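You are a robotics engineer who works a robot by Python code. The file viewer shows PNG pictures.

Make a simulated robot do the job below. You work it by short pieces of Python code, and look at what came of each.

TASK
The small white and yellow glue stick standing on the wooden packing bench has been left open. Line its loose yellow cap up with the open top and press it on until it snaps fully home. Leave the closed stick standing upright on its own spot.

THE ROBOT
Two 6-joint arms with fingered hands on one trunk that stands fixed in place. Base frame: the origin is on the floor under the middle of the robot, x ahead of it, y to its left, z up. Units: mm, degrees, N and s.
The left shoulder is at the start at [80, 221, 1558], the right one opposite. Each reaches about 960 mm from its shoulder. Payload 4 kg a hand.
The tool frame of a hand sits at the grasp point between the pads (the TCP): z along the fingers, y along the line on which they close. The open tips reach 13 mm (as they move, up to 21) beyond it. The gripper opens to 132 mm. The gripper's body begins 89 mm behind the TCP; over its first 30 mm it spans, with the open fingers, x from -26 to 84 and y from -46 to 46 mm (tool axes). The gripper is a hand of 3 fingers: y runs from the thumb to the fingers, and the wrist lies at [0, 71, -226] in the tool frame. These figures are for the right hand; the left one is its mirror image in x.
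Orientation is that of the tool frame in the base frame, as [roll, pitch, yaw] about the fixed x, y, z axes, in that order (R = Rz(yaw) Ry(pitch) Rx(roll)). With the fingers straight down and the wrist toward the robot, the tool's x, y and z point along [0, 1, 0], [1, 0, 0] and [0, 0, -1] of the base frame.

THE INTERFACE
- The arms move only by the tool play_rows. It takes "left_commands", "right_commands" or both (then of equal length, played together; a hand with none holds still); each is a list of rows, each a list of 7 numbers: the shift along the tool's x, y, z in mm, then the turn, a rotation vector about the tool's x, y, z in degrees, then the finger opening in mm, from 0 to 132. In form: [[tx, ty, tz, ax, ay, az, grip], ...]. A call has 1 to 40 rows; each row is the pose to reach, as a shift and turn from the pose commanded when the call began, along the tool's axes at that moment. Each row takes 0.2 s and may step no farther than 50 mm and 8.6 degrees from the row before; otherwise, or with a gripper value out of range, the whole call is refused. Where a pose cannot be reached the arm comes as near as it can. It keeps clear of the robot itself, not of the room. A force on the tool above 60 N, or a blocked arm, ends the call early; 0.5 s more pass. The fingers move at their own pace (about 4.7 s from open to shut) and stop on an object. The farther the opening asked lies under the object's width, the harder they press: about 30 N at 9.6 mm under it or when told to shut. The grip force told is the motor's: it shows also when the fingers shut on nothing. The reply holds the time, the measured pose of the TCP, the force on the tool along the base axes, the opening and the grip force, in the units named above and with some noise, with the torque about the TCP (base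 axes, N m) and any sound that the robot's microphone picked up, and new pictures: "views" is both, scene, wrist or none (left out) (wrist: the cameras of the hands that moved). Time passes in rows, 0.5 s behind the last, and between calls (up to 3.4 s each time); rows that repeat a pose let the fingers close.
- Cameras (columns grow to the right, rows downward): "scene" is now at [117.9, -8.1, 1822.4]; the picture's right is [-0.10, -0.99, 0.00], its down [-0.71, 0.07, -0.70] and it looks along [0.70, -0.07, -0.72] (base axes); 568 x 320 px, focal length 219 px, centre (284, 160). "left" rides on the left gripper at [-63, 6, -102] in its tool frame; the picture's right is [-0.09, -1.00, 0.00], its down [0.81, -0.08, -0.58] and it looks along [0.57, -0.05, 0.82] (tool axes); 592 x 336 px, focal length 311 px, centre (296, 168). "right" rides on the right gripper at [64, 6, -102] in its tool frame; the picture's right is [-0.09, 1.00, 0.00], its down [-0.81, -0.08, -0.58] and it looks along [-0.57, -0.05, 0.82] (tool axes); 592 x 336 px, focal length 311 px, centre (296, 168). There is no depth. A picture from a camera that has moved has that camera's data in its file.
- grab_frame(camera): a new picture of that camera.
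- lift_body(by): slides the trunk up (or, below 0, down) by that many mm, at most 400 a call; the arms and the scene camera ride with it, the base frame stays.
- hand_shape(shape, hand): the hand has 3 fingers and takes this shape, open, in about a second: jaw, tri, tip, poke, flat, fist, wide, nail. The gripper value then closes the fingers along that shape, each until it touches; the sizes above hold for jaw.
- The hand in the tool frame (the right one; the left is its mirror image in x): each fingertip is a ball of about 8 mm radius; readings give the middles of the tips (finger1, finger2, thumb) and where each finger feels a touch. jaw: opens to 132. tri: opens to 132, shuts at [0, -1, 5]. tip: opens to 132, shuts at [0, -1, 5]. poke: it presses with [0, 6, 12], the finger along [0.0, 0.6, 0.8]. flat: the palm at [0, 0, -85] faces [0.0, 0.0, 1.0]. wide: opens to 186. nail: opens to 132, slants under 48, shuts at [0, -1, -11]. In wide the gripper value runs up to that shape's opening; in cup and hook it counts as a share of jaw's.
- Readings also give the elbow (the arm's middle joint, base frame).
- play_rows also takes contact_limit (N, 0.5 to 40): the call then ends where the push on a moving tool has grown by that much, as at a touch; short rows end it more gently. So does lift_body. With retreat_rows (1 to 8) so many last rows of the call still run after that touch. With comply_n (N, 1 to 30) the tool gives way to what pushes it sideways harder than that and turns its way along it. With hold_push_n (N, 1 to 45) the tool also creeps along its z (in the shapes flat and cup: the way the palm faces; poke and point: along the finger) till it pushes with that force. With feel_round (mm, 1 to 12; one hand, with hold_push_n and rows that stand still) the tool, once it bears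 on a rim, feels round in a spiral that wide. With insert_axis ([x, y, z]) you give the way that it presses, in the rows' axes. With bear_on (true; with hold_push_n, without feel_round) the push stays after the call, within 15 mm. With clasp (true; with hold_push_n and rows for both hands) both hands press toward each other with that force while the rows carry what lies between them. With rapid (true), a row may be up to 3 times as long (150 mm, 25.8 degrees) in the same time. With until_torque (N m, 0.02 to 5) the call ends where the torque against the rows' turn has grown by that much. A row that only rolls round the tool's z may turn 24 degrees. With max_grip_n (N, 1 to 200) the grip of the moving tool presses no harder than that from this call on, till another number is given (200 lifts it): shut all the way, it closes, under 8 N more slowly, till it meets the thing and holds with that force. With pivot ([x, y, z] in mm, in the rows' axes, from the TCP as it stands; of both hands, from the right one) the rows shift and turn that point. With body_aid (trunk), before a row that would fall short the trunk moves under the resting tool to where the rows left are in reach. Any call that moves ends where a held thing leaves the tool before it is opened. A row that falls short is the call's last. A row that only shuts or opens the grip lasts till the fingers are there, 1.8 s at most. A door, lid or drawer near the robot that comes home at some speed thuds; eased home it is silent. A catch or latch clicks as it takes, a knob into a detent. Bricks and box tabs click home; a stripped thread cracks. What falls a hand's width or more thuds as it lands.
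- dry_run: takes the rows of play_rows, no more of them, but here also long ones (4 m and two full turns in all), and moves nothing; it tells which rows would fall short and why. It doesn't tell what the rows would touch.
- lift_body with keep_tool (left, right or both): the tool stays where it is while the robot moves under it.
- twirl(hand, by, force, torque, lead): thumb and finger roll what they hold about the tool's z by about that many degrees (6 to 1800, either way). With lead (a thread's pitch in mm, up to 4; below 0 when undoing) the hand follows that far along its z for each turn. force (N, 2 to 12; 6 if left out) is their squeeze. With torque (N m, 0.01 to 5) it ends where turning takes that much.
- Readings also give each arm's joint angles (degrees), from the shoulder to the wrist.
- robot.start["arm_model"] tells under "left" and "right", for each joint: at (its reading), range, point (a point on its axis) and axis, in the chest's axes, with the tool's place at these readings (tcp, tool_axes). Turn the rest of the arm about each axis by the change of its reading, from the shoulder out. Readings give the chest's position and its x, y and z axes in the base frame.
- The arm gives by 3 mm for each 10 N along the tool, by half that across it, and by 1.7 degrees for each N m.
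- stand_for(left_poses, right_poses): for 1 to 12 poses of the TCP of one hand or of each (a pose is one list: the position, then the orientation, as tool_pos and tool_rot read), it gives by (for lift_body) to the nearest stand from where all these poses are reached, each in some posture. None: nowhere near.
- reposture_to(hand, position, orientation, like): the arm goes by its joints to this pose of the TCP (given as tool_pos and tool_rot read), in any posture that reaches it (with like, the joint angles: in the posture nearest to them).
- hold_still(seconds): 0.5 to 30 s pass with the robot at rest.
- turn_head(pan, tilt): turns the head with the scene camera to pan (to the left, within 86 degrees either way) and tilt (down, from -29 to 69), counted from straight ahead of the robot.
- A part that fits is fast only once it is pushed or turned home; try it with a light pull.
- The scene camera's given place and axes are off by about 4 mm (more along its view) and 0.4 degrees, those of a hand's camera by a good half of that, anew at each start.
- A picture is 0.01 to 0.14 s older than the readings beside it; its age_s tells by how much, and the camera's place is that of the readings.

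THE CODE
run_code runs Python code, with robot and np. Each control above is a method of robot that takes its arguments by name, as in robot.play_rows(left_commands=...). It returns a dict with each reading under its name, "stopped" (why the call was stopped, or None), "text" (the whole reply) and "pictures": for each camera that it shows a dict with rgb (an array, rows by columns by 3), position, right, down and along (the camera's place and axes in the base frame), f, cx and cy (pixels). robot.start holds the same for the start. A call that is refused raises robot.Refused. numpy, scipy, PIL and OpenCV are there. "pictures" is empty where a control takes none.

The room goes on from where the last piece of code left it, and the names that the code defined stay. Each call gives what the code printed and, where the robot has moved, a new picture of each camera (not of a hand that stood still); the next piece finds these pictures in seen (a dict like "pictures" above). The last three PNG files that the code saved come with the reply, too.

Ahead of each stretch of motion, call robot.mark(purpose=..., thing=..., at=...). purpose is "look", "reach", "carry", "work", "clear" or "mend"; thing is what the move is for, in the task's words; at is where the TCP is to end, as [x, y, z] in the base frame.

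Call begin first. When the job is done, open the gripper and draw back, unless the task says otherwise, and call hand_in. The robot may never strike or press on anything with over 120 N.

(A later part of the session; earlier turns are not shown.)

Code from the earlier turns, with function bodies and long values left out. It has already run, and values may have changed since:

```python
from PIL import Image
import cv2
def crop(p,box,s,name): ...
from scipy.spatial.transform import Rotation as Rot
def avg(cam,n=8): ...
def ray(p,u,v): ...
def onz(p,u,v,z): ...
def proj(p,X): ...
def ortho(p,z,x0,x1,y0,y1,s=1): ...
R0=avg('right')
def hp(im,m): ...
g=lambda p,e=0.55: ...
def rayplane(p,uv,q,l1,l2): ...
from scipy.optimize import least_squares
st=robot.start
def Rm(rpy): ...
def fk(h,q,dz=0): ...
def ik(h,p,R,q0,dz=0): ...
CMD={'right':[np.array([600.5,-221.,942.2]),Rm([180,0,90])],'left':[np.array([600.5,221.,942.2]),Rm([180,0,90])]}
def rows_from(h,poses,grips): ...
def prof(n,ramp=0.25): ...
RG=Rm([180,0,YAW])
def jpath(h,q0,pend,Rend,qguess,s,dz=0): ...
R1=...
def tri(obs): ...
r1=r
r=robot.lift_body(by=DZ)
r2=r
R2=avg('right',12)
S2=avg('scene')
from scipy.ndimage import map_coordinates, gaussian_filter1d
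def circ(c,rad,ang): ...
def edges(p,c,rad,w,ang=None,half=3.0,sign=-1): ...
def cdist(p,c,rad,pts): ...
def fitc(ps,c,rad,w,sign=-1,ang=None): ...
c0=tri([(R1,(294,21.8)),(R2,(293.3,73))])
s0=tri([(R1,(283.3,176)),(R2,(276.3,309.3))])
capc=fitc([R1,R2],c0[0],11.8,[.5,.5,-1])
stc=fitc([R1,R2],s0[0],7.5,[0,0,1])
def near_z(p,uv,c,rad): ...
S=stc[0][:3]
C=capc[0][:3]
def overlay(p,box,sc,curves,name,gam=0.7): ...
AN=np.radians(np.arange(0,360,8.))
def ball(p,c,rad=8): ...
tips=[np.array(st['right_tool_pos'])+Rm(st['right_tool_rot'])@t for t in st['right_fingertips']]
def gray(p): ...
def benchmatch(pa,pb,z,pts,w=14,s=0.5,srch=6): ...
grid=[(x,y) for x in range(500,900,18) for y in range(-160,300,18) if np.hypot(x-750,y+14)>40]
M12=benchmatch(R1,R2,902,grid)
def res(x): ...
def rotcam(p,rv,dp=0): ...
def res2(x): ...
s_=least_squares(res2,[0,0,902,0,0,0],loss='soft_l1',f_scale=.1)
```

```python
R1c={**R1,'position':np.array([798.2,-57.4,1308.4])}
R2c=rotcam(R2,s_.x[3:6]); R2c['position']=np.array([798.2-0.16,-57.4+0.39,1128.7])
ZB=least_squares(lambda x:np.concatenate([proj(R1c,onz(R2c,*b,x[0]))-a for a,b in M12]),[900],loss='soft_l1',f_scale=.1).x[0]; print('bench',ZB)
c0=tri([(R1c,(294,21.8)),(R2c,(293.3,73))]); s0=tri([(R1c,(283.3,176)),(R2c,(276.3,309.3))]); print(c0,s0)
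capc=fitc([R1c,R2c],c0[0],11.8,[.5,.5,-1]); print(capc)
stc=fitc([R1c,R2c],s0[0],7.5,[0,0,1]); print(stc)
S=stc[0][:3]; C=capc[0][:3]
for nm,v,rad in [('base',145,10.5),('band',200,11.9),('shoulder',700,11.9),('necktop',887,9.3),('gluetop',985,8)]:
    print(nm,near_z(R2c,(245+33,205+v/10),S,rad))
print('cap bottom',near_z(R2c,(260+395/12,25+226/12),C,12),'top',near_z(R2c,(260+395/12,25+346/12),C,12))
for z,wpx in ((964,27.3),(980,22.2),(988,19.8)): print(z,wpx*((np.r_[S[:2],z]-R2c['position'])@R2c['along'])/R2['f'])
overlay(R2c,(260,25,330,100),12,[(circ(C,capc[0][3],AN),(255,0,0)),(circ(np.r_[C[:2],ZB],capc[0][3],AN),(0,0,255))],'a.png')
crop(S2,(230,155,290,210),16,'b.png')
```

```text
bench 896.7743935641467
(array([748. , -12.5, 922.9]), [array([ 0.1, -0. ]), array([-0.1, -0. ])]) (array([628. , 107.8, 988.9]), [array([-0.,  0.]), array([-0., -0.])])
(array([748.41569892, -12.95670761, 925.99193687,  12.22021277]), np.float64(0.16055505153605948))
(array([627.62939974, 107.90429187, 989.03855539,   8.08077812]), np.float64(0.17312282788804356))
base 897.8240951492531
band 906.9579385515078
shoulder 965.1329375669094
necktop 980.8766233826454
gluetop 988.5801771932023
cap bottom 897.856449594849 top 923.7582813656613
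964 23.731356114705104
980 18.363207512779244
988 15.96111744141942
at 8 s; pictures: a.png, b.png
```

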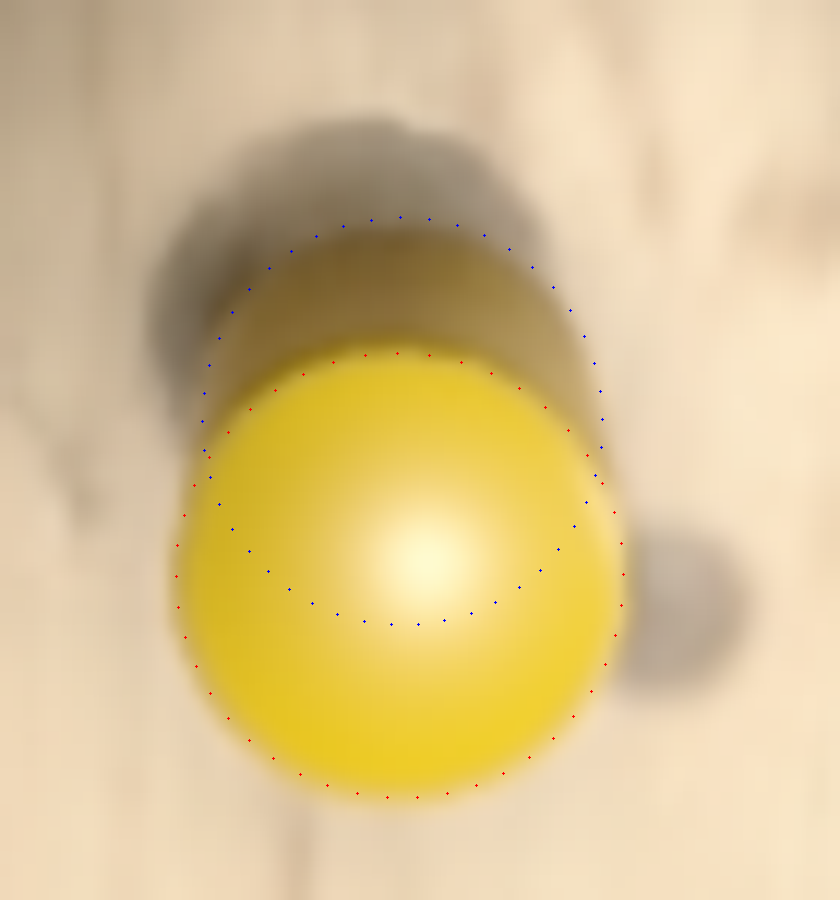

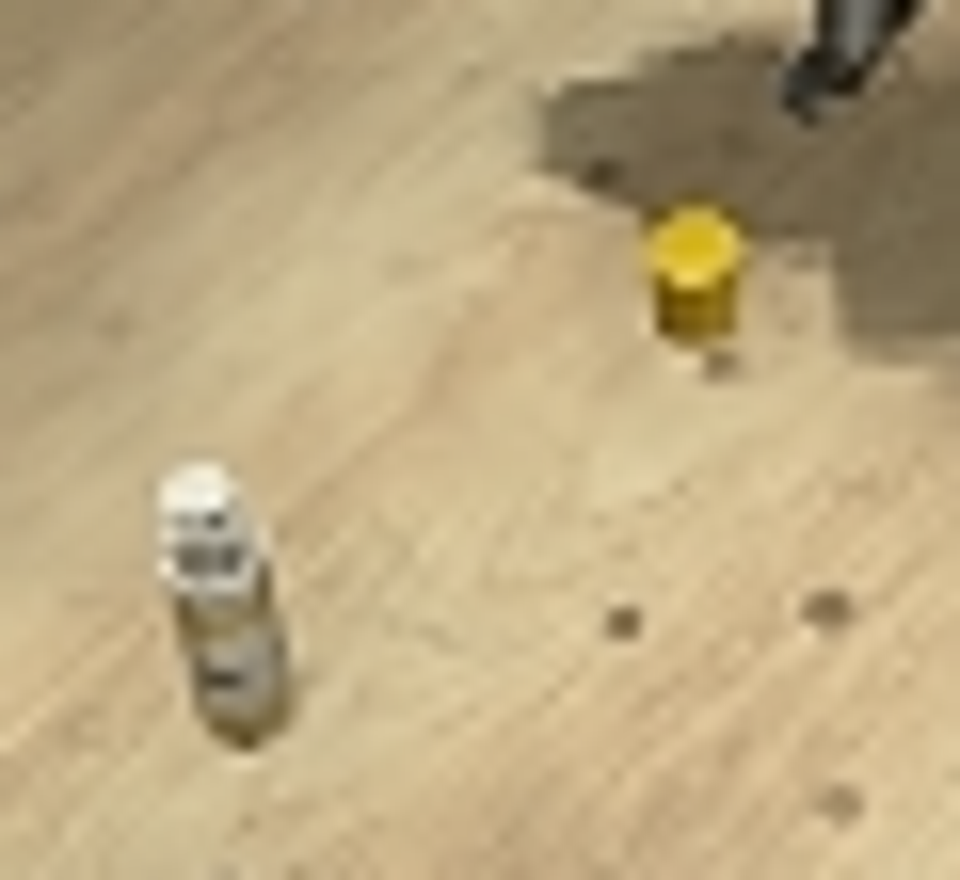

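```python
def brief(r):
    print('\n'.join(l for l in r['text'].split('\n') if not l.startswith(('left','chest axes','head','trunk'))))
def go(offs,grips,**kw):
    p0,R=CMD['right']; poses=[(p0+np.array(o,float),R) for o in offs]
    r=robot.play_rows(right_commands=rows_from('right',poses,np.broadcast_to(grips,len(offs))),**kw)
    CMD['right'][0]=poses[-1][0]; brief(r); return r
s=prof(8,.35); d=np.array([0,3.8,-107.5])
print(robot.dry_run(right_commands=rows_from('right',[(CMD['right'][0]+d,RG)],[40]))['text'])
robot.mark(purpose='reach',thing='yellow cap',at=[749,-12,919])
r3=go([d*u for u in s],70+(38-70)*s)
R3=avg('right',12); crop(R3,(0,0,592,336),2,'a.png'); print(R3['position'])
```

```text
every row is in reach
right fingertips at the last pose, as now bent (base frame): [[735.0, -54.0, 913.0], [715.0, -40.0, 913.0], [775.0, 24.0, 915.0]]
clock: 10.5
right_tool_pos: [749.5, -11.2, 919.2]
right_tool_rot: [179.9, 0.0, -35.0]
right_ft_force: [0.7, 0.0, 0.1]
right_wrist_torque: [0.05, -0.01, 0.0]
right_grip_width: 36.8
right_grasp_force: 0.1
right_shape: jaw
right_fingertips: [[11.6, 26.8, 6.2], [-12.1, 26.6, 4.0], [0.1, -28.0, 3.7]]
right_joint angles: [-13.5, 46.7, 0.0, 49.2, 27.6, -66.3, 133.9]
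right_elbow: [370.5, -153.0, 1150.4]
right joints allow a turn about the tool's z of: [30.0, -30.0]
chest position: [5.3, 0.9, 1378.5]
[ 797.4  -52.9 1019.5]
at 10 s; pictures: scene, right, a.png
```

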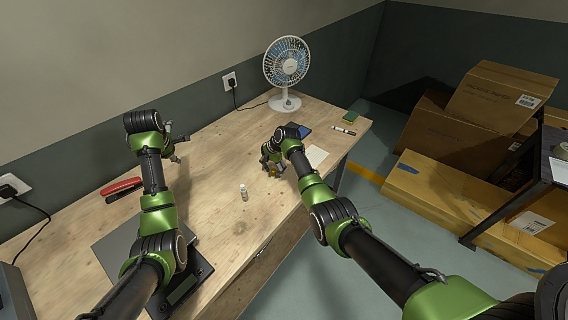

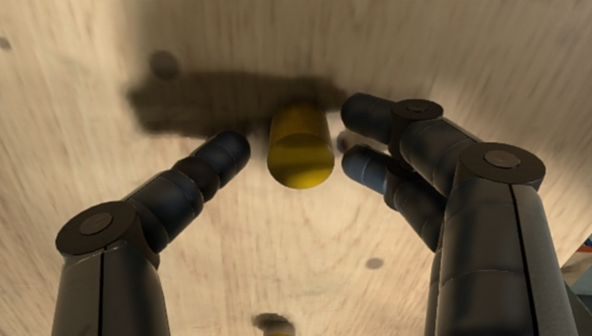

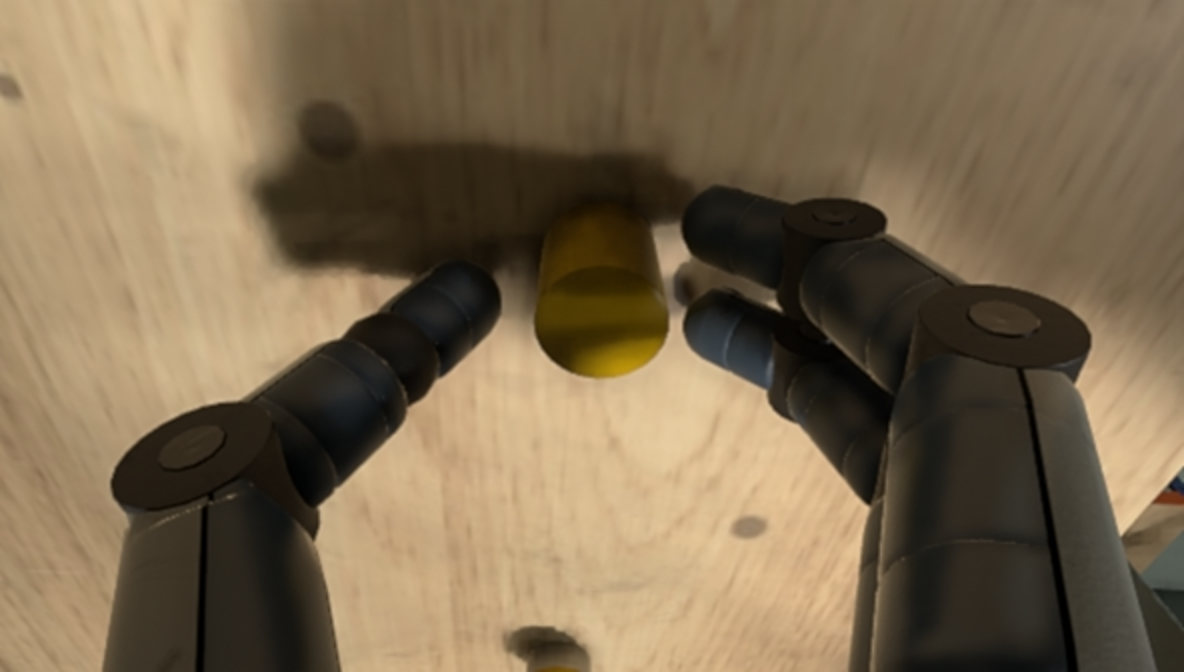

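```python
def register(p,ref=None,region=None,guess=None,w=12,step=12,avoid=[],rot=True):
    ref=ref or R2c
    p={**p,'position':np.array(guess if guess is not None else p['position'],float)}
    for it in range(2):
        g=[(x,y) for x in range(region[0],region[1],step) for y in range(region[2],region[3],step) if all(np.hypot(x-a[0],y-a[1])>a[2] for a in avoid)]
        M=benchmatch(ref,p,ZB,g,w=w,srch=4)
        def f(x):
            q=rotcam(p,x[3:6],x[:3]); return np.r_[np.concatenate([proj(ref,onz(q,*b,ZB))-a for a,b in M]),x[3:6]*(1 if rot else 100)]
        s_=least_squares(f,np.zeros(6),loss='cauchy',f_scale=.1); p=rotcam(p,s_.x[3:6],s_.x[:3])
        print(len(M),s_.x.round(2),np.median(abs(s_.fun)).round(3))
    return p
R3c=register(R3,region=(600,880,-130,160),avoid=[(748,-13,35)]); print(R3c['position'])
x,e=fitc([R2c,R3c],np.r_[C[:2],924.5],12.2,[.5,.5,-1]); print(x,e)
overlay(R3c,(220,80,380,210),8,[(circ(x[:3],x[3],AN),(255,0,0)),(circ(np.r_[x[:2],ZB],x[3],AN),(0,0,255))],'a.png',.5)
CAMT=np.array([63.7,5.6,-102])
print('cap top in tool',RG.T@(x[:3]-R3c['position'])+CAMT,'tcp',R3c['position']-RG@CAMT)
```

```text
92 [ 1.16  0.2   0.6  -0.02  0.08 -0.13] 0.027
94 [-0.02 -0.01 -0.03  0.01  0.   -0.  ] 0.016
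[ 798.53618377  -52.71304988 1020.07318285]
[747.51781109 -12.26952234 922.41779344  12.55249439] 0.8192510928304684
cap top in tool [-1.28925868  1.73353813 -4.34461058] tcp [749.5682266  -11.58897944 918.07318285]
at 10 s; pictures: a.png
```

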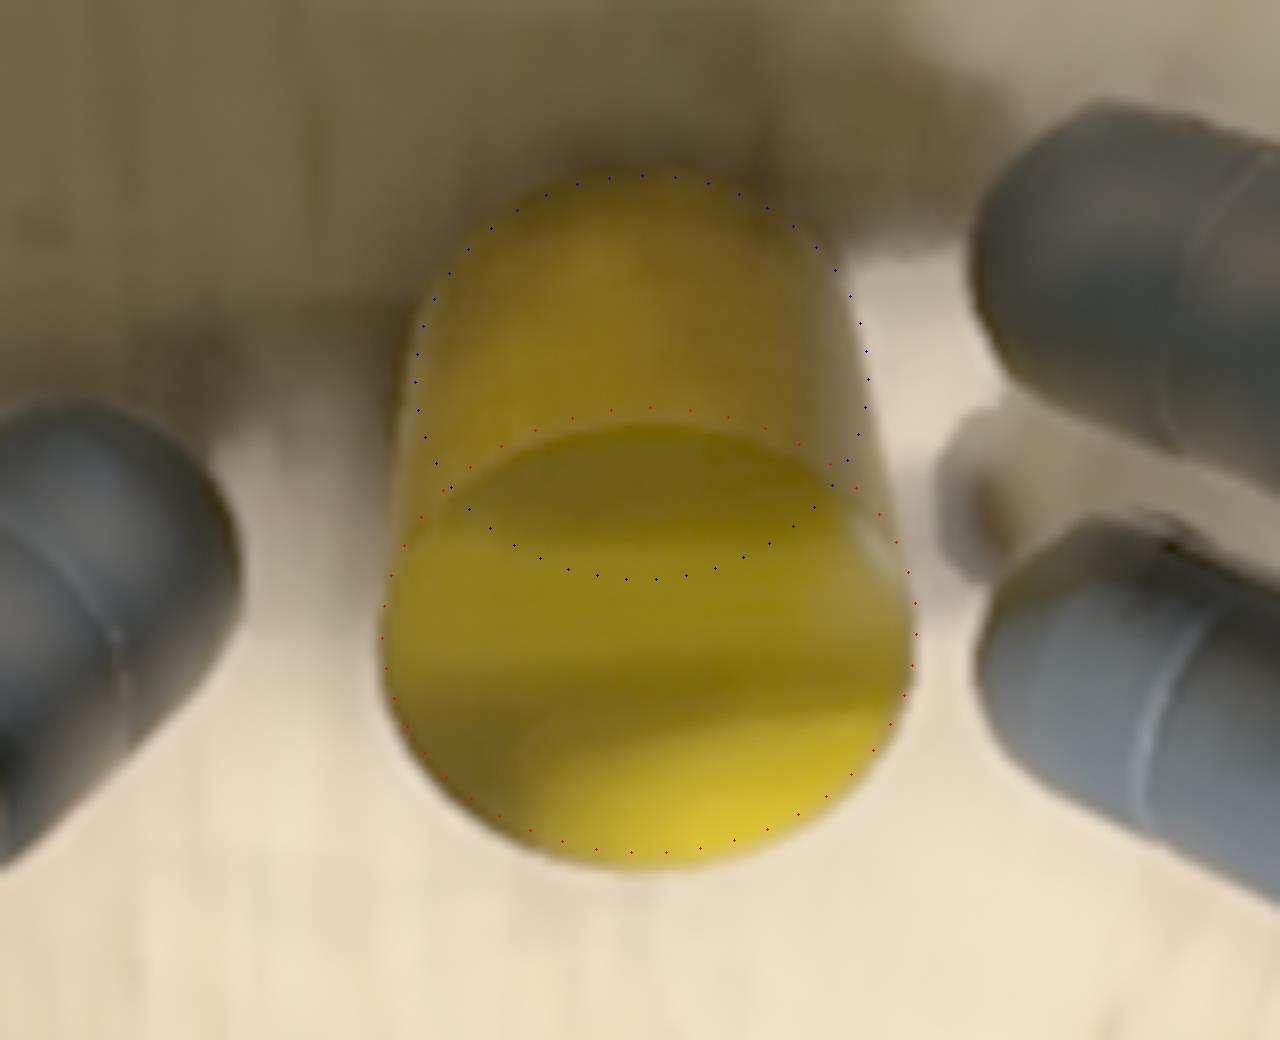

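```python
robot.mark(purpose='reach',thing='yellow cap',at=[749,-12,919])
r4=go([[0,0,0]]*3,[32,26,0],max_grip_n=20)
R4=avg('right',12); print(R4['position'])
Ct=tri([(R2c,(260+401/12,25+575/12)),(R3c,(220+648/8,80+647/8))]); print(Ct)
Ct=np.array([748.05,-12.65,924.6])
overlay(R3c,(220,80,380,210),8,[(circ(Ct,12.35,AN),(255,0,0)),(circ(np.r_[Ct[:2],ZB],12.35,AN),(0,0,255))],'b.png',.5)
overlay({**R3c,'rgb':R4['rgb']},(220,80,380,210),8,[(circ(Ct,12.35,AN),(255,0,0)),(circ(np.r_[Ct[:2],ZB],12.35,AN),(0,0,255))],'a.png',.5)
```

```text
clock: 12.7
right_tool_pos: [749.6, -11.3, 919.0]
right_tool_rot: [179.9, -0.1, -35.0]
right_ft_force: [-0.5, 0.2, -1.0]
right_mean force: [-0.19, 0.05, -0.05]
right_wrist_torque: [-0.02, 0.0, 0.02]
right_grip_width: 22.9
right_grasp_force: 20.2
right_shape: jaw
right_fingertips: [[12.2, 18.5, 2.9], [-11.9, 14.6, 4.5], [-0.2, -15.4, 2.3]]
right_touch: [[8.9, 12.9, 4.6], [-8.3, 10.6, 3.7], [0.6, -10.4, 1.6]]
right_joint angles: [-13.5, 46.7, 0.0, 49.2, 27.6, -66.3, 133.9]
right_elbow: [370.5, -153.0, 1150.4]
right joints allow a turn about the tool's z of: [30.0, -30.0]
chest position: [5.4, 1.0, 1378.5]
[ 797.4  -53.  1019.4]
(array([748.3, -12.8, 924. ]), [array([-0.1, -0. ]), array([ 0.1, -0.1])])
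at 13 s; pictures: scene, right, b.png, a.png
```

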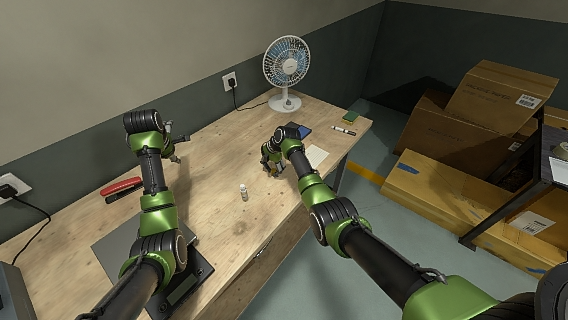

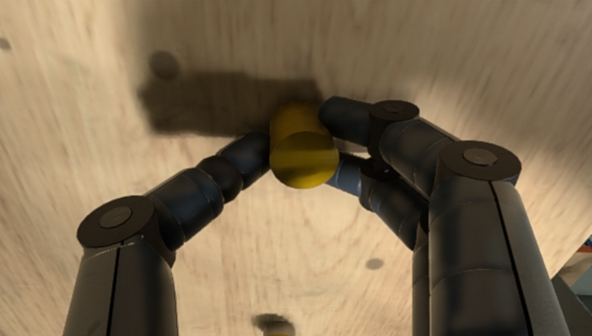

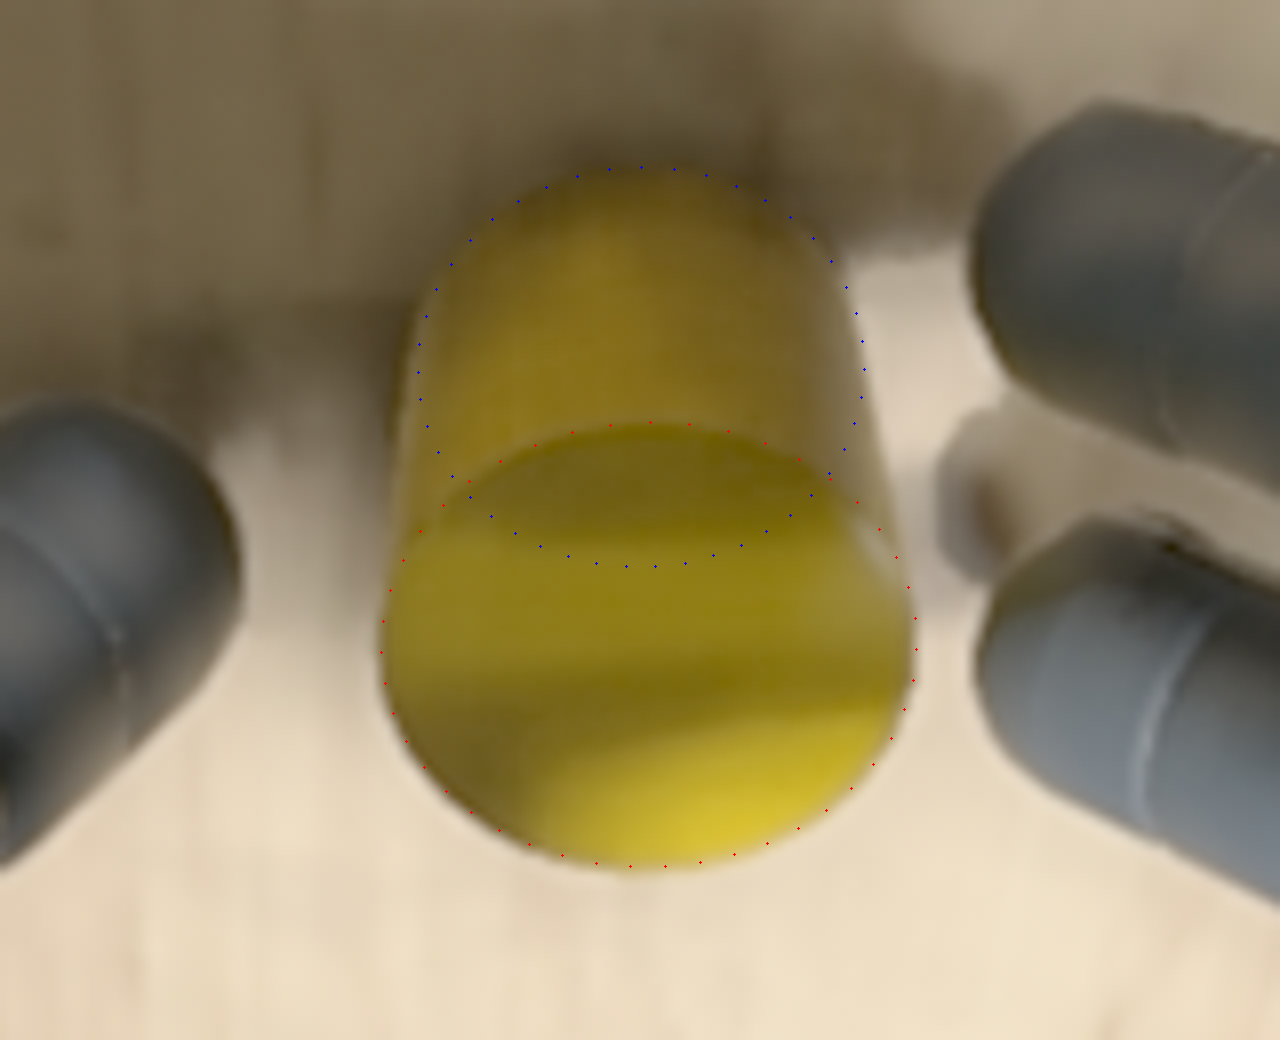

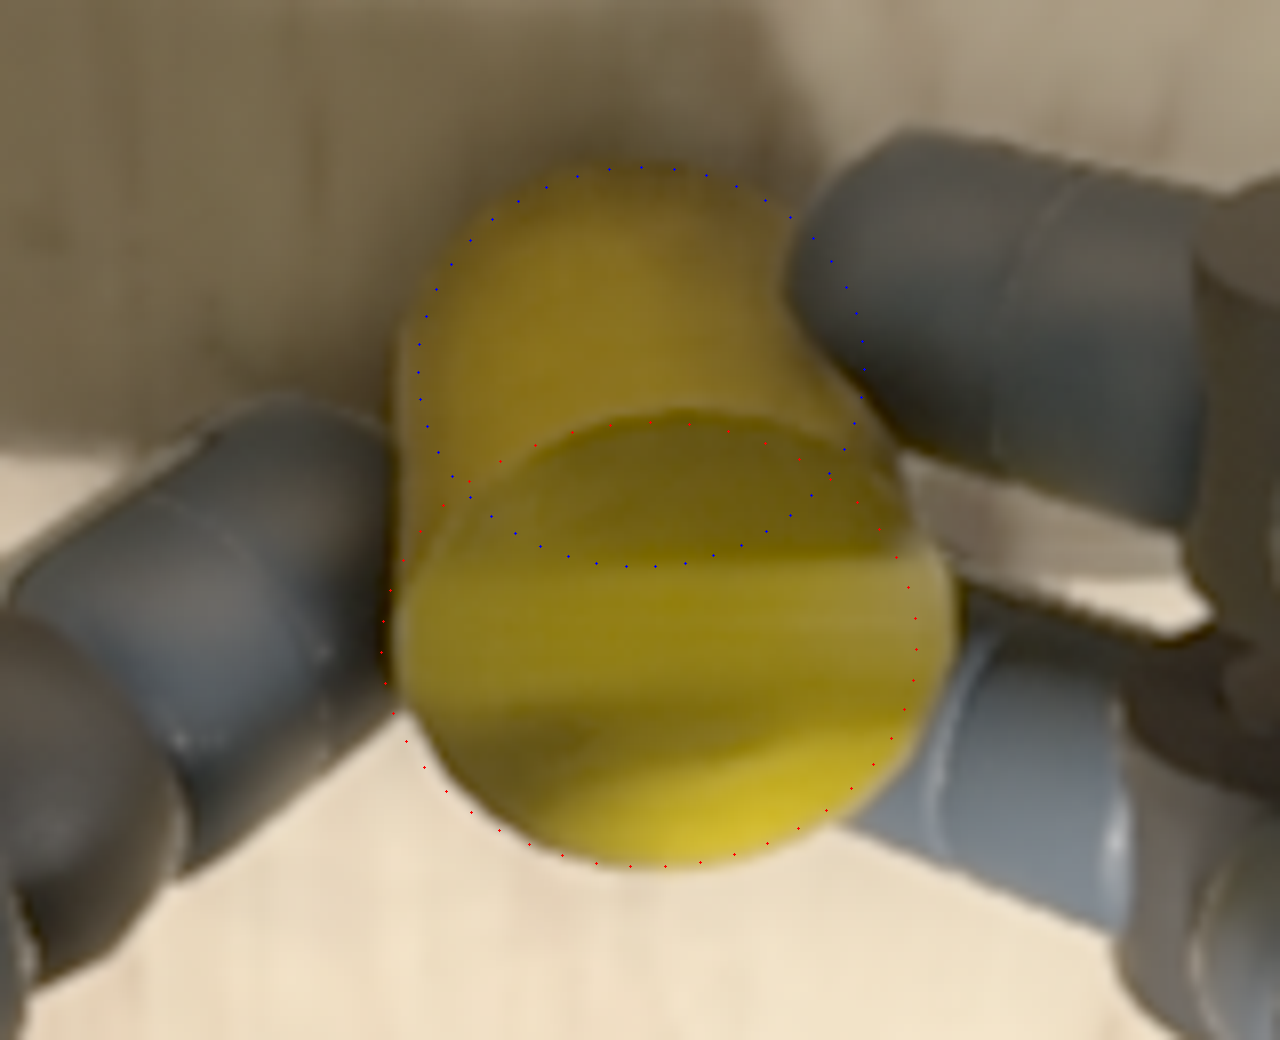

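```python
# camera in the tool frame
TC={'position':CAMT,'f':R3['f'],'cx':R3['cx'],'cy':R3['cy']}
for k in ('right','down','along'):
    TC[k]=np.mean([Rm(a['right_tool_rot']).T@b[k] for a,b in ((st,R0),(r1,R1),(r2,R2),(r3,R3))],0)
print(TC)
def cyl_pts(x,rad,H):
    R=Rot.from_rotvec([x[3],x[4],0],degrees=True).as_matrix(); c=x[:3]
    v=R.T@(CAMT-c); a0=np.arctan2(v[1],v[0]); da=np.arccos(rad/np.hypot(v[0],v[1]))
    pts=[];tan=[]
    for a in np.radians(np.arange(0,360,5)):
        pts.append([rad*np.cos(a),rad*np.sin(a),-H/2]);tan.append([-np.sin(a),np.cos(a),0])
    for a in a0+np.linspace(-da,da,30):
        pts.append([rad*np.cos(a),rad*np.sin(a),H/2]);tan.append([-np.sin(a),np.cos(a),0])
    for a in (a0-da,a0+da):
        for z in np.linspace(-H/2+1,H/2-1,16):
            pts.append([rad*np.cos(a),rad*np.sin(a),z]);tan.append([0,0,1])
    X=np.array(pts)@R.T+c;T=np.array(tan)@R.T
    uv=proj(TC,X);t=proj(TC,X+.05*T)-uv;nn=np.stack([t[:,1],-t[:,0]],-1);nn/=np.linalg.norm(nn,axis=1)[:,None]
    return X,uv,nn
def fitcyl(p,x0,rad=12.35,H=27.5,free=False,occl=None,halves=(3,2,1.5,1.2)):
    im=np.sqrt(p['rgb'].astype(float)+2); x=np.r_[x0,rad,H].astype(float)
    for half in halves:
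        X,uv,nn=cyl_pts(x[:5],x[5],x[6]); ds=np.arange(-half-2,half+2,.05); E=[];W=[]
        for a,b in zip(uv,nn):
            q=a+ds[:,None]*b
            g=np.sqrt(sum(gaussian_filter1d(map_coordinates(im[...,k],[q[:,1]-.5,q[:,0]-.5],order=1),10,order=1,mode='nearest')**2 for k in range(3)))*20
            g[abs(ds)>half]=0; i=g.argmax(); E.append(q[i]); w=min(1,g[i]/.6)*(abs(ds[i])<half-.1)
            if occl and occl(a): w=0
            W.append(w)
        E=np.array(E);W=np.array(W)
        def f(y):
            y=np.r_[y,x[len(y):]]; _,uv,nn=cyl_pts(y[:5],y[5],y[6]); return W*((E-uv)*nn).sum(1)
        s_=least_squares(f,x[:5],loss='cauchy',f_scale=.4); x[:5]=s_.x
    return x,np.median(abs(s_.fun[W>.5])),np.sqrt(np.diag(np.linalg.inv(s_.jac.T@s_.jac)))*.3
for H in (27,27.5,28,28.5):
    print(H,[np.round(a,2) for a in fitcyl(R3,[-.6,1.7,7.3,0,0],H=H)])
occ=lambda a: np.hypot(a[0]-342,a[1]-118)<26
for H in (27,27.5,28,28.5):
    f4=fitcyl(R4,[0,2,5,5,0],H=H,occl=occ); print(H,[np.round(a,2) for a in f4])
f4=fitcyl(R4,[0,2,5,5,0],H=28,occl=occ)
overlay({**TC,'rgb':R4['rgb']},(220,80,380,210),8,[(cyl_pts(f4[0][:5],*f4[0][5:])[0],(255,0,0))],'a.png',.5)
```

```text
{'position': array([  63.7,    5.6, -102. ]), 'f': 311.3, 'cx': 296.0, 'cy': 168.0, 'right': array([-9.22595900e-02,  9.95709144e-01,  6.06857880e-04]), 'down': array([-0.81462684, -0.07511994, -0.57514071]), 'along': array([-0.57257875, -0.0535692 ,  0.81810644])}
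27 [array([-0.04,  1.27,  5.9 ,  0.7 ,  0.52, 12.35, 27.  ]), np.float64(0.11), array([0.07, 0.02, 0.11, 0.1 , 0.13])]
27.5 [array([-0.18,  1.27,  6.27,  0.72,  0.27, 12.35, 27.5 ]), np.float64(0.13), array([0.07, 0.02, 0.11, 0.1 , 0.12])]
28 [array([-3.400e-01,  1.270e+00,  6.660e+00,  6.900e-01,  2.000e-02,
        1.235e+01,  2.800e+01]), np.float64(0.15), array([0.08, 0.02, 0.11, 0.1 , 0.13])]
28.5 [array([-0.48,  1.27,  7.03,  0.64, -0.23, 12.35, 28.5 ]), np.float64(0.15), array([0.09, 0.02, 0.12, 0.11, 0.15])]
27 [array([ 1.29,  1.9 ,  4.08,  4.65,  0.17, 12.35, 27.  ]), np.float64(0.22), array([0.09, 0.03, 0.14, 0.17, 0.14])]
27.5 [array([ 1.08,  1.86,  4.57,  4.76, -0.11, 12.35, 27.5 ]), np.float64(0.22), array([0.09, 0.03, 0.14, 0.16, 0.14])]
28 [array([ 0.87,  1.82,  5.02,  4.9 , -0.38, 12.35, 28.  ]), np.float64(0.2), array([0.09, 0.03, 0.14, 0.16, 0.14])]
28.5 [array([ 0.61,  1.76,  5.53,  5.06, -0.73, 12.35, 28.5 ]), np.float64(0.2), array([0.1 , 0.03, 0.14, 0.16, 0.14])]
at 13 s; pictures: a.png
```

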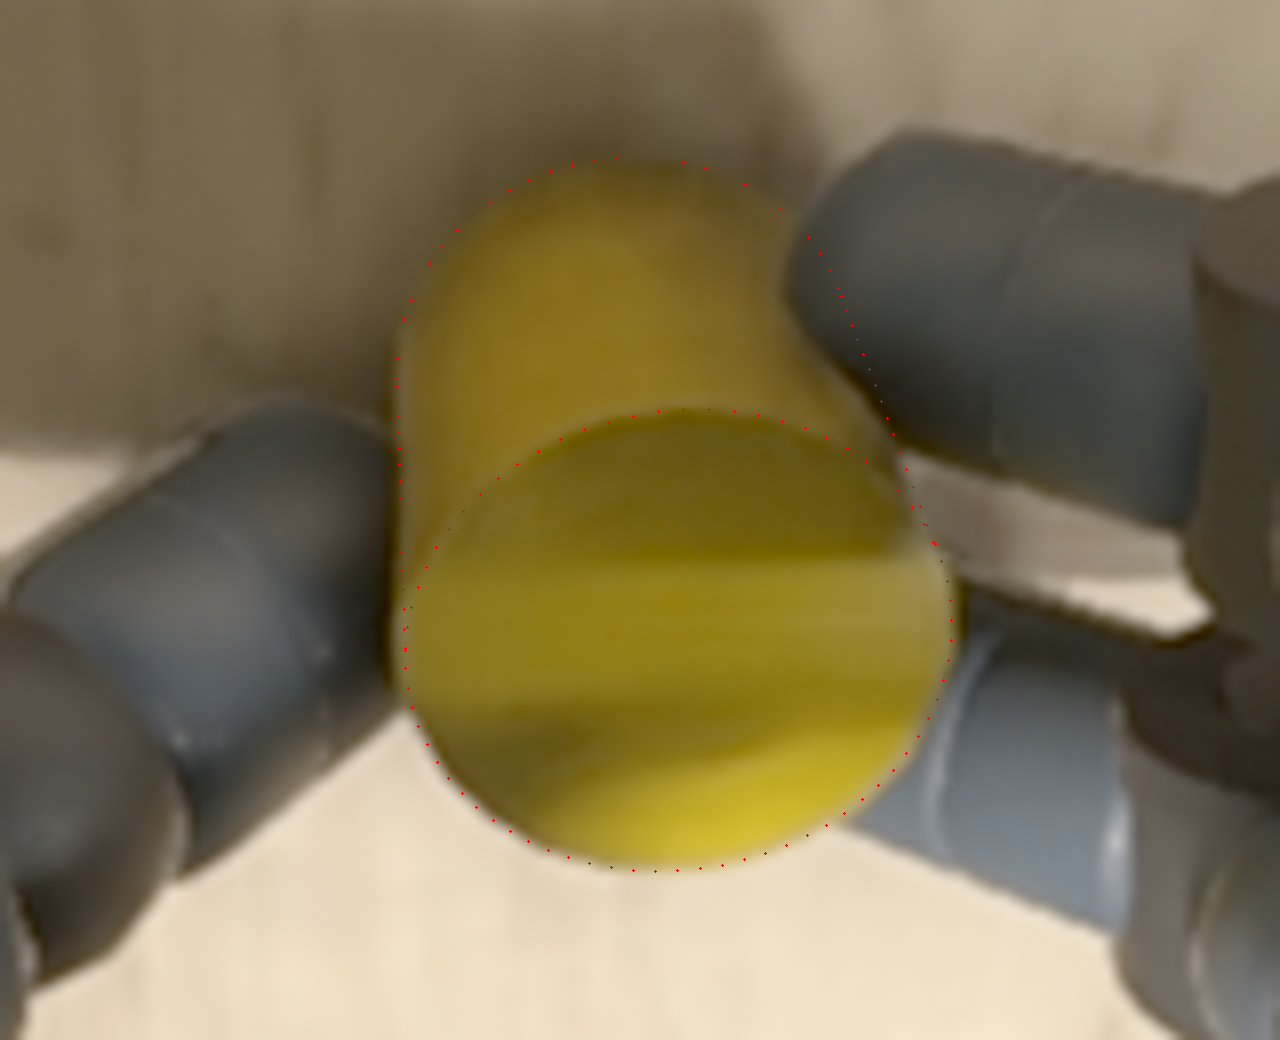

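```python
def gop(poses,grips,**kw):
    r=robot.play_rows(right_commands=rows_from('right',poses,np.broadcast_to(grips,len(poses))),**kw)
    CMD['right']=list(poses[-1]); brief(r); return r
rvx=lambda v: Rot.from_rotvec(v,degrees=True).as_matrix()
tcp=R3c['position']-RG@CAMT; OFF=CMD['right'][0]-tcp; print(OFF)
tl=np.array([4.4,-0.3,0]); RN=RG@rvx(-tl)
bot=np.array([0.6,1.9,5.4])+rvx(tl)@[0,0,14]
tgt=np.array([S[0],S[1],1007])-RN@bot; print(tgt)
B=[tcp,tcp+[0,0,95],np.array([700,35,1040]),tgt]
tt=np.linspace(0,1,300)[:,None]; cur=(1-tt)**3*B[0]+3*(1-tt)**2*tt*B[1]+3*(1-tt)*tt**2*B[2]+tt**3*B[3]
L=np.r_[0,np.cumsum(np.linalg.norm(np.diff(cur,axis=0),axis=1))]; s=prof(14,.35)
poses=[(np.array([np.interp(u*L[-1],L,cur[:,k]) for k in range(3)])+OFF,RG@rvx(-tl*u)) for u in s]
print(np.array([p-OFF for p,_ in poses]).round())
d=robot.dry_run(right_commands=rows_from('right',poses,[0]*14))['text']; print(d)
if d.startswith('every'):
    robot.mark(purpose='carry',thing='yellow cap',at=[float(v) for v in tgt.round()])
    r5=gop(poses,0)
    R5=avg('right',12); print(R5['position']); crop(255*(R5['rgb']/255)**.7,(200,20,400,210),6,'a.png')
```

```text
[ 2.4317734  -0.61102056 -0.57318285]
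[ 628.4392258   110.15547758 1026.23510693]
[[ 7.500e+02 -1.200e+01  9.210e+02]
 [ 7.490e+02 -1.100e+01  9.290e+02]
 [ 7.480e+02 -1.000e+01  9.420e+02]
 [ 7.450e+02 -8.000e+00  9.600e+02]
 [ 7.390e+02 -1.000e+00  9.820e+02]
 [ 7.260e+02  1.100e+01  1.002e+03]
 [ 7.110e+02  2.600e+01  1.017e+03]
 [ 6.930e+02  4.400e+01  1.025e+03]
 [ 6.750e+02  6.200e+01  1.029e+03]
 [ 6.580e+02  7.900e+01  1.030e+03]
 [ 6.450e+02  9.300e+01  1.029e+03]
 [ 6.360e+02  1.020e+02  1.028e+03]
 [ 6.300e+02  1.080e+02  1.027e+03]
 [ 6.280e+02  1.100e+02  1.026e+03]]
every row is in reach
right fingertips at the last pose, as now bent (base frame): [[628.0, 88.0, 1025.0], [610.0, 104.0, 1024.0], [638.0, 123.0, 1024.0]]
clock: 15.9
right_tool_pos: [628.8, 110.3, 1027.6]
right_tool_rot: [175.5, -0.5, -35.1]
right_ft_force: [-1.2, 0.3, -0.2]
right_wrist_torque: [-0.01, 0.0, -0.01]
right_grip_width: 21.8
right_grasp_force: 19.9
right_shape: jaw
right_fingertips: [[11.5, 16.7, 4.2], [-11.9, 14.6, 4.5], [-0.2, -15.4, 2.3]]
right_touch: [[8.9, 13.2, 4.0], [-8.1, 11.2, 4.2], [-0.4, -9.4, 2.0]]
right_joint angles: [-29.3, 40.7, 0.0, 79.8, 14.2, -87.5, 157.7]
right_elbow: [315.3, -86.8, 1117.7]
right joints allow a turn about the tool's z of: [10.0, -70.0]
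chest position: [5.1, 1.4, 1378.7]
[ 680.3   76.4 1128.8]
at 16 s; pictures: scene, right, a.png
```

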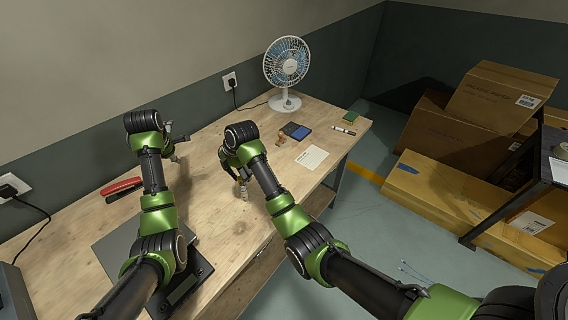

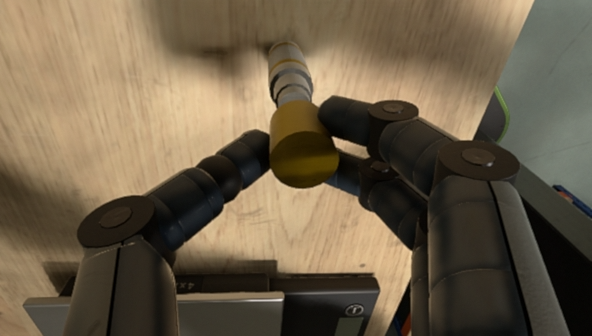

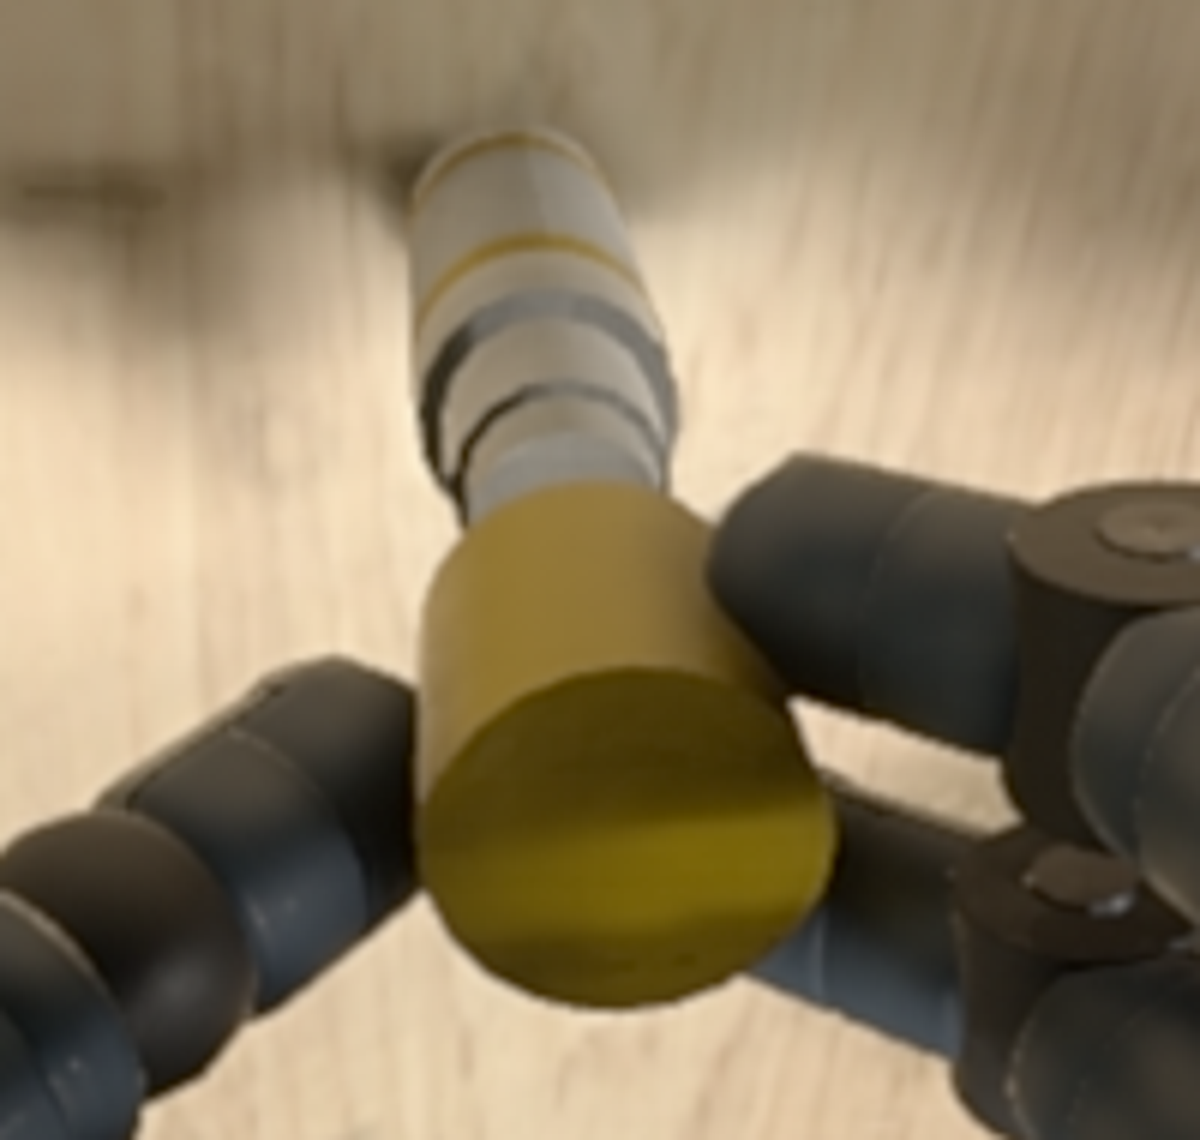

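```python
R5c=register(R5,region=(480,850,-100,320),avoid=[(748,-13,35),(628,108,35)],w=14,step=14); print(R5c['position'])
R5d=register(R5,ref=R1c,region=(480,850,-100,320),avoid=[(748,-13,35),(628,108,35)],w=14,step=14); print(R5d['position'])
def toolpose(p):
    A=np.stack([p[k] for k in('right','down','along')],1); Bm=np.stack([TC[k] for k in('right','down','along')],1)
    R=Rot.from_matrix(A@np.linalg.inv(Bm)).as_matrix(); return p['position']-R@CAMT,R
def capworld(p,x):
    t,R=toolpose(p); ax=R@rvx([x[3],x[4],0])[:,2]; c=t+R@x[:3]; return c+ax*x[6]/2,ax
for rad,H in ((12.35,27.5),(12.35,28),(12.5,28),(12.5,27.5)):
    f5=fitcyl(R5,f4[0][:5],rad=rad,H=H,occl=occ); b,ax=capworld(R5c,f5[0]); print(rad,H,f5[0].round(2),round(f5[1],2),b.round(2),np.degrees(ax[:2]).round(2))
    f3=fitcyl(R3,[-.6,1.7,7.3,0,0],rad=rad,H=H); b3,ax3=capworld(R3c,f3[0]); print('   ref',b3.round(2),np.degrees(ax3[:2]).round(2),round(f3[1],2))
print(toolpose(R5c)[0])
cv=[(circ(np.r_[S[:2],z],rd,AN),(255,0,0)) for z,rd in ((989,8.05),(981,9.25),(965.2,12),(907,12))]
t,R=toolpose(R5c)
overlay(R5c,(240,25,360,195),7,cv+[(cyl_pts(f5[0][:5],*f5[0][5:])[0]@R.T+t,(0,0,255))],'a.png')
S5=avg('scene'); crop(S5,(220,160,270,210),18,'b.png')
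```

```text
63 [ 0.13  0.17  0.86  0.01 -0.02 -0.03] 0.031
64 [ 0.   -0.06 -0.03  0.01  0.   -0.01] 0.025
[ 680.43537132   76.51236406 1129.63260958]
59 [ 0.23  0.09  0.83  0.02  0.01 -0.05] 0.025
60 [-0.02 -0.1  -0.05  0.02 -0.   -0.  ] 0.026
[ 680.5150995    76.39069253 1129.57835892]
12.35 27.5 [ 0.44  1.71  5.69  4.47 -0.23 12.35 27.5 ] 0.12 [ 626.74  108.5  1007.71] [ 0.15 -0.19]
   ref [748.74 -12.75 897.99] [0.57 0.27] 0.13
12.35 28 [ 0.15  1.65  6.25  4.51 -0.57 12.35 28.  ] 0.12 [ 626.45  108.73 1006.9 ] [-0.11  0.04]
   ref [748.56 -12.63 897.35] [0.35 0.38] 0.15
12.5 28 [-0.44  1.64  7.2   4.48 -0.33 12.5  28.  ] 0.12 [ 625.98  108.97 1005.95] [ 0.07 -0.13]
   ref [748.08 -12.22 896.29] [0.49 0.31] 0.14
12.5 27.5 [-1.30e-01  1.71e+00  6.62e+00  4.42e+00  1.00e-02  1.25e+01  2.75e+01] 0.14 [ 626.27  108.73 1006.78] [ 0.32 -0.37]
   ref [748.23 -12.34 896.9 ] [0.7  0.16] 0.13
[ 627.54330702  110.59199757 1026.99704988]
at 16 s; pictures: a.png, b.png
```

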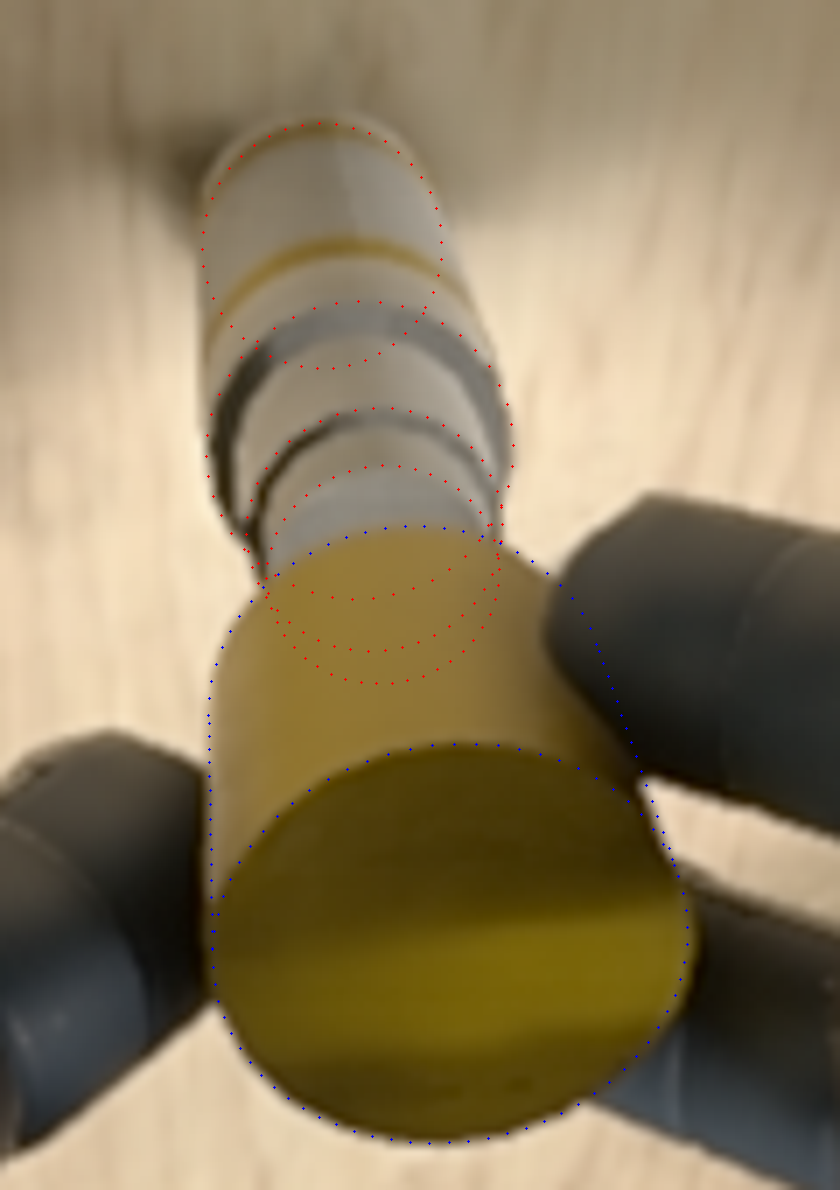

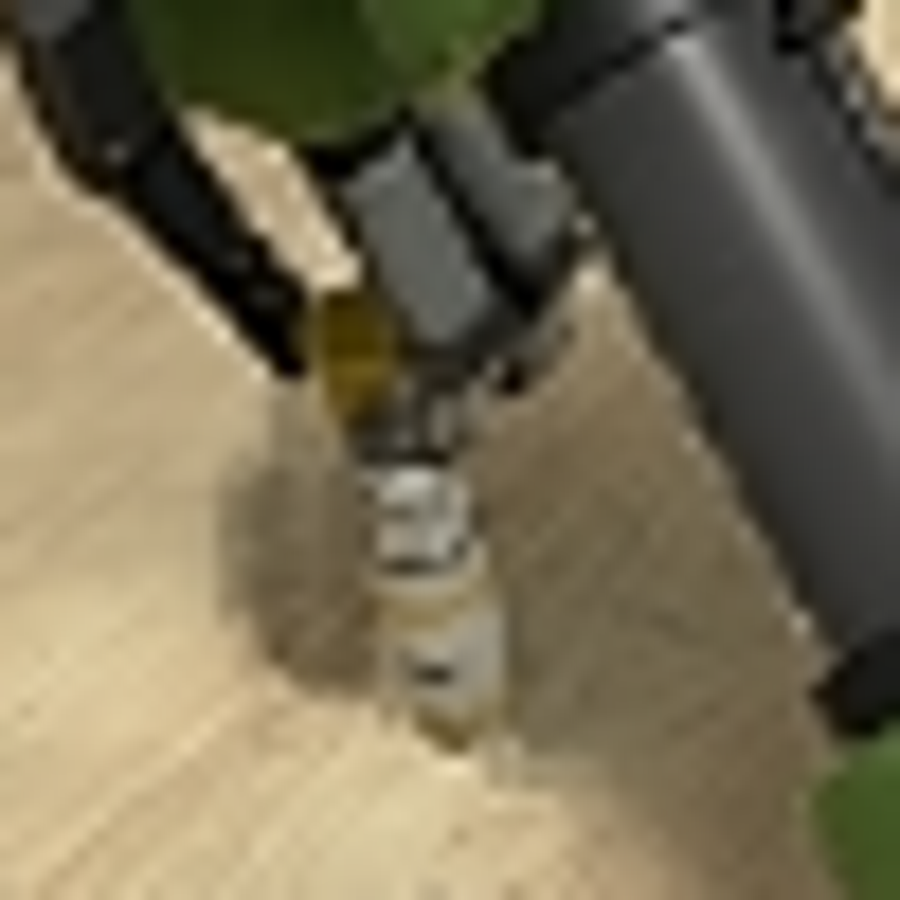

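```python
dzs=[2,6,10,13,15]+list(np.arange(17,42,2.))
cor=np.array([1.4,-0.9,0])
offs=[cor*min(1,d/10)+[0,0,-d] for d in dzs]
robot.mark(purpose='work',thing='yellow cap onto the glue stick',at=[629,110,986])
r6=go(offs,0,contact_limit=3)
R6=avg('right',12); print(R6['position'])
def check(Rp,x0,name='a.png'):
    Rc=register(Rp,region=(480,850,-100,320),avoid=[(748,-13,35),(628,108,35)],w=12,step=12)
    f=fitcyl(Rp,x0,rad=12.4,H=28,occl=occ); b,ax=capworld(Rc,f[0]); t,R=toolpose(Rc)
    print('in hand',f[0].round(2),round(f[1],2),'cap bottom',b.round(2),'tilt',np.degrees(ax[:2]).round(2),'tcp',t.round(2))
    overlay(Rc,(235,40,365,200),7,cv[2:]+[(cyl_pts(f[0][:5],*f[0][5:])[0]@R.T+t,(0,0,255))],name)
    return Rc,f[0]
R6c,x6=check(R6,f5[0][:5])
crop(avg('scene'),(220,160,270,210),18,'b.png')
```

```text
clock: 19.8
right_tool_pos: [629.9, 109.2, 986.5]
right_tool_rot: [175.5, -0.4, -35.1]
right_ft_force: [0.7, 0.1, 0.7]
right_wrist_torque: [0.03, 0.03, 0.03]
right_grip_width: 21.7
right_grasp_force: 19.8
right_shape: jaw
right_fingertips: [[11.5, 16.7, 4.2], [-11.3, 14.1, 4.6], [-0.2, -15.4, 2.3]]
right_touch: [[8.5, 13.3, 3.6], [-7.5, 9.9, 4.1], [-0.1, -10.1, 2.1]]
right_joint angles: [-29.1, 38.4, 0.0, 76.8, 14.5, -82.4, 156.2]
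right_elbow: [307.0, -91.1, 1109.5]
right joints allow a turn about the tool's z of: [10.0, -90.0]
chest position: [5.1, 1.3, 1378.7]
[ 682.1   74.1 1089.3]
94 [ 0.    0.78 -0.02 -0.03  0.   -0.12] 0.032
92 [-0.03  0.05  0.02 -0.01 -0.01  0.  ] 0.029
in hand [-0.03  1.37  6.54  4.23 -0.59 12.4  28.  ] 0.14 cap bottom [628.08 107.55 966.28] tilt [-0.28 -0.13] tcp [629.21 109.13 986.69]
at 20 s; pictures: scene, right, a.png, b.png
```

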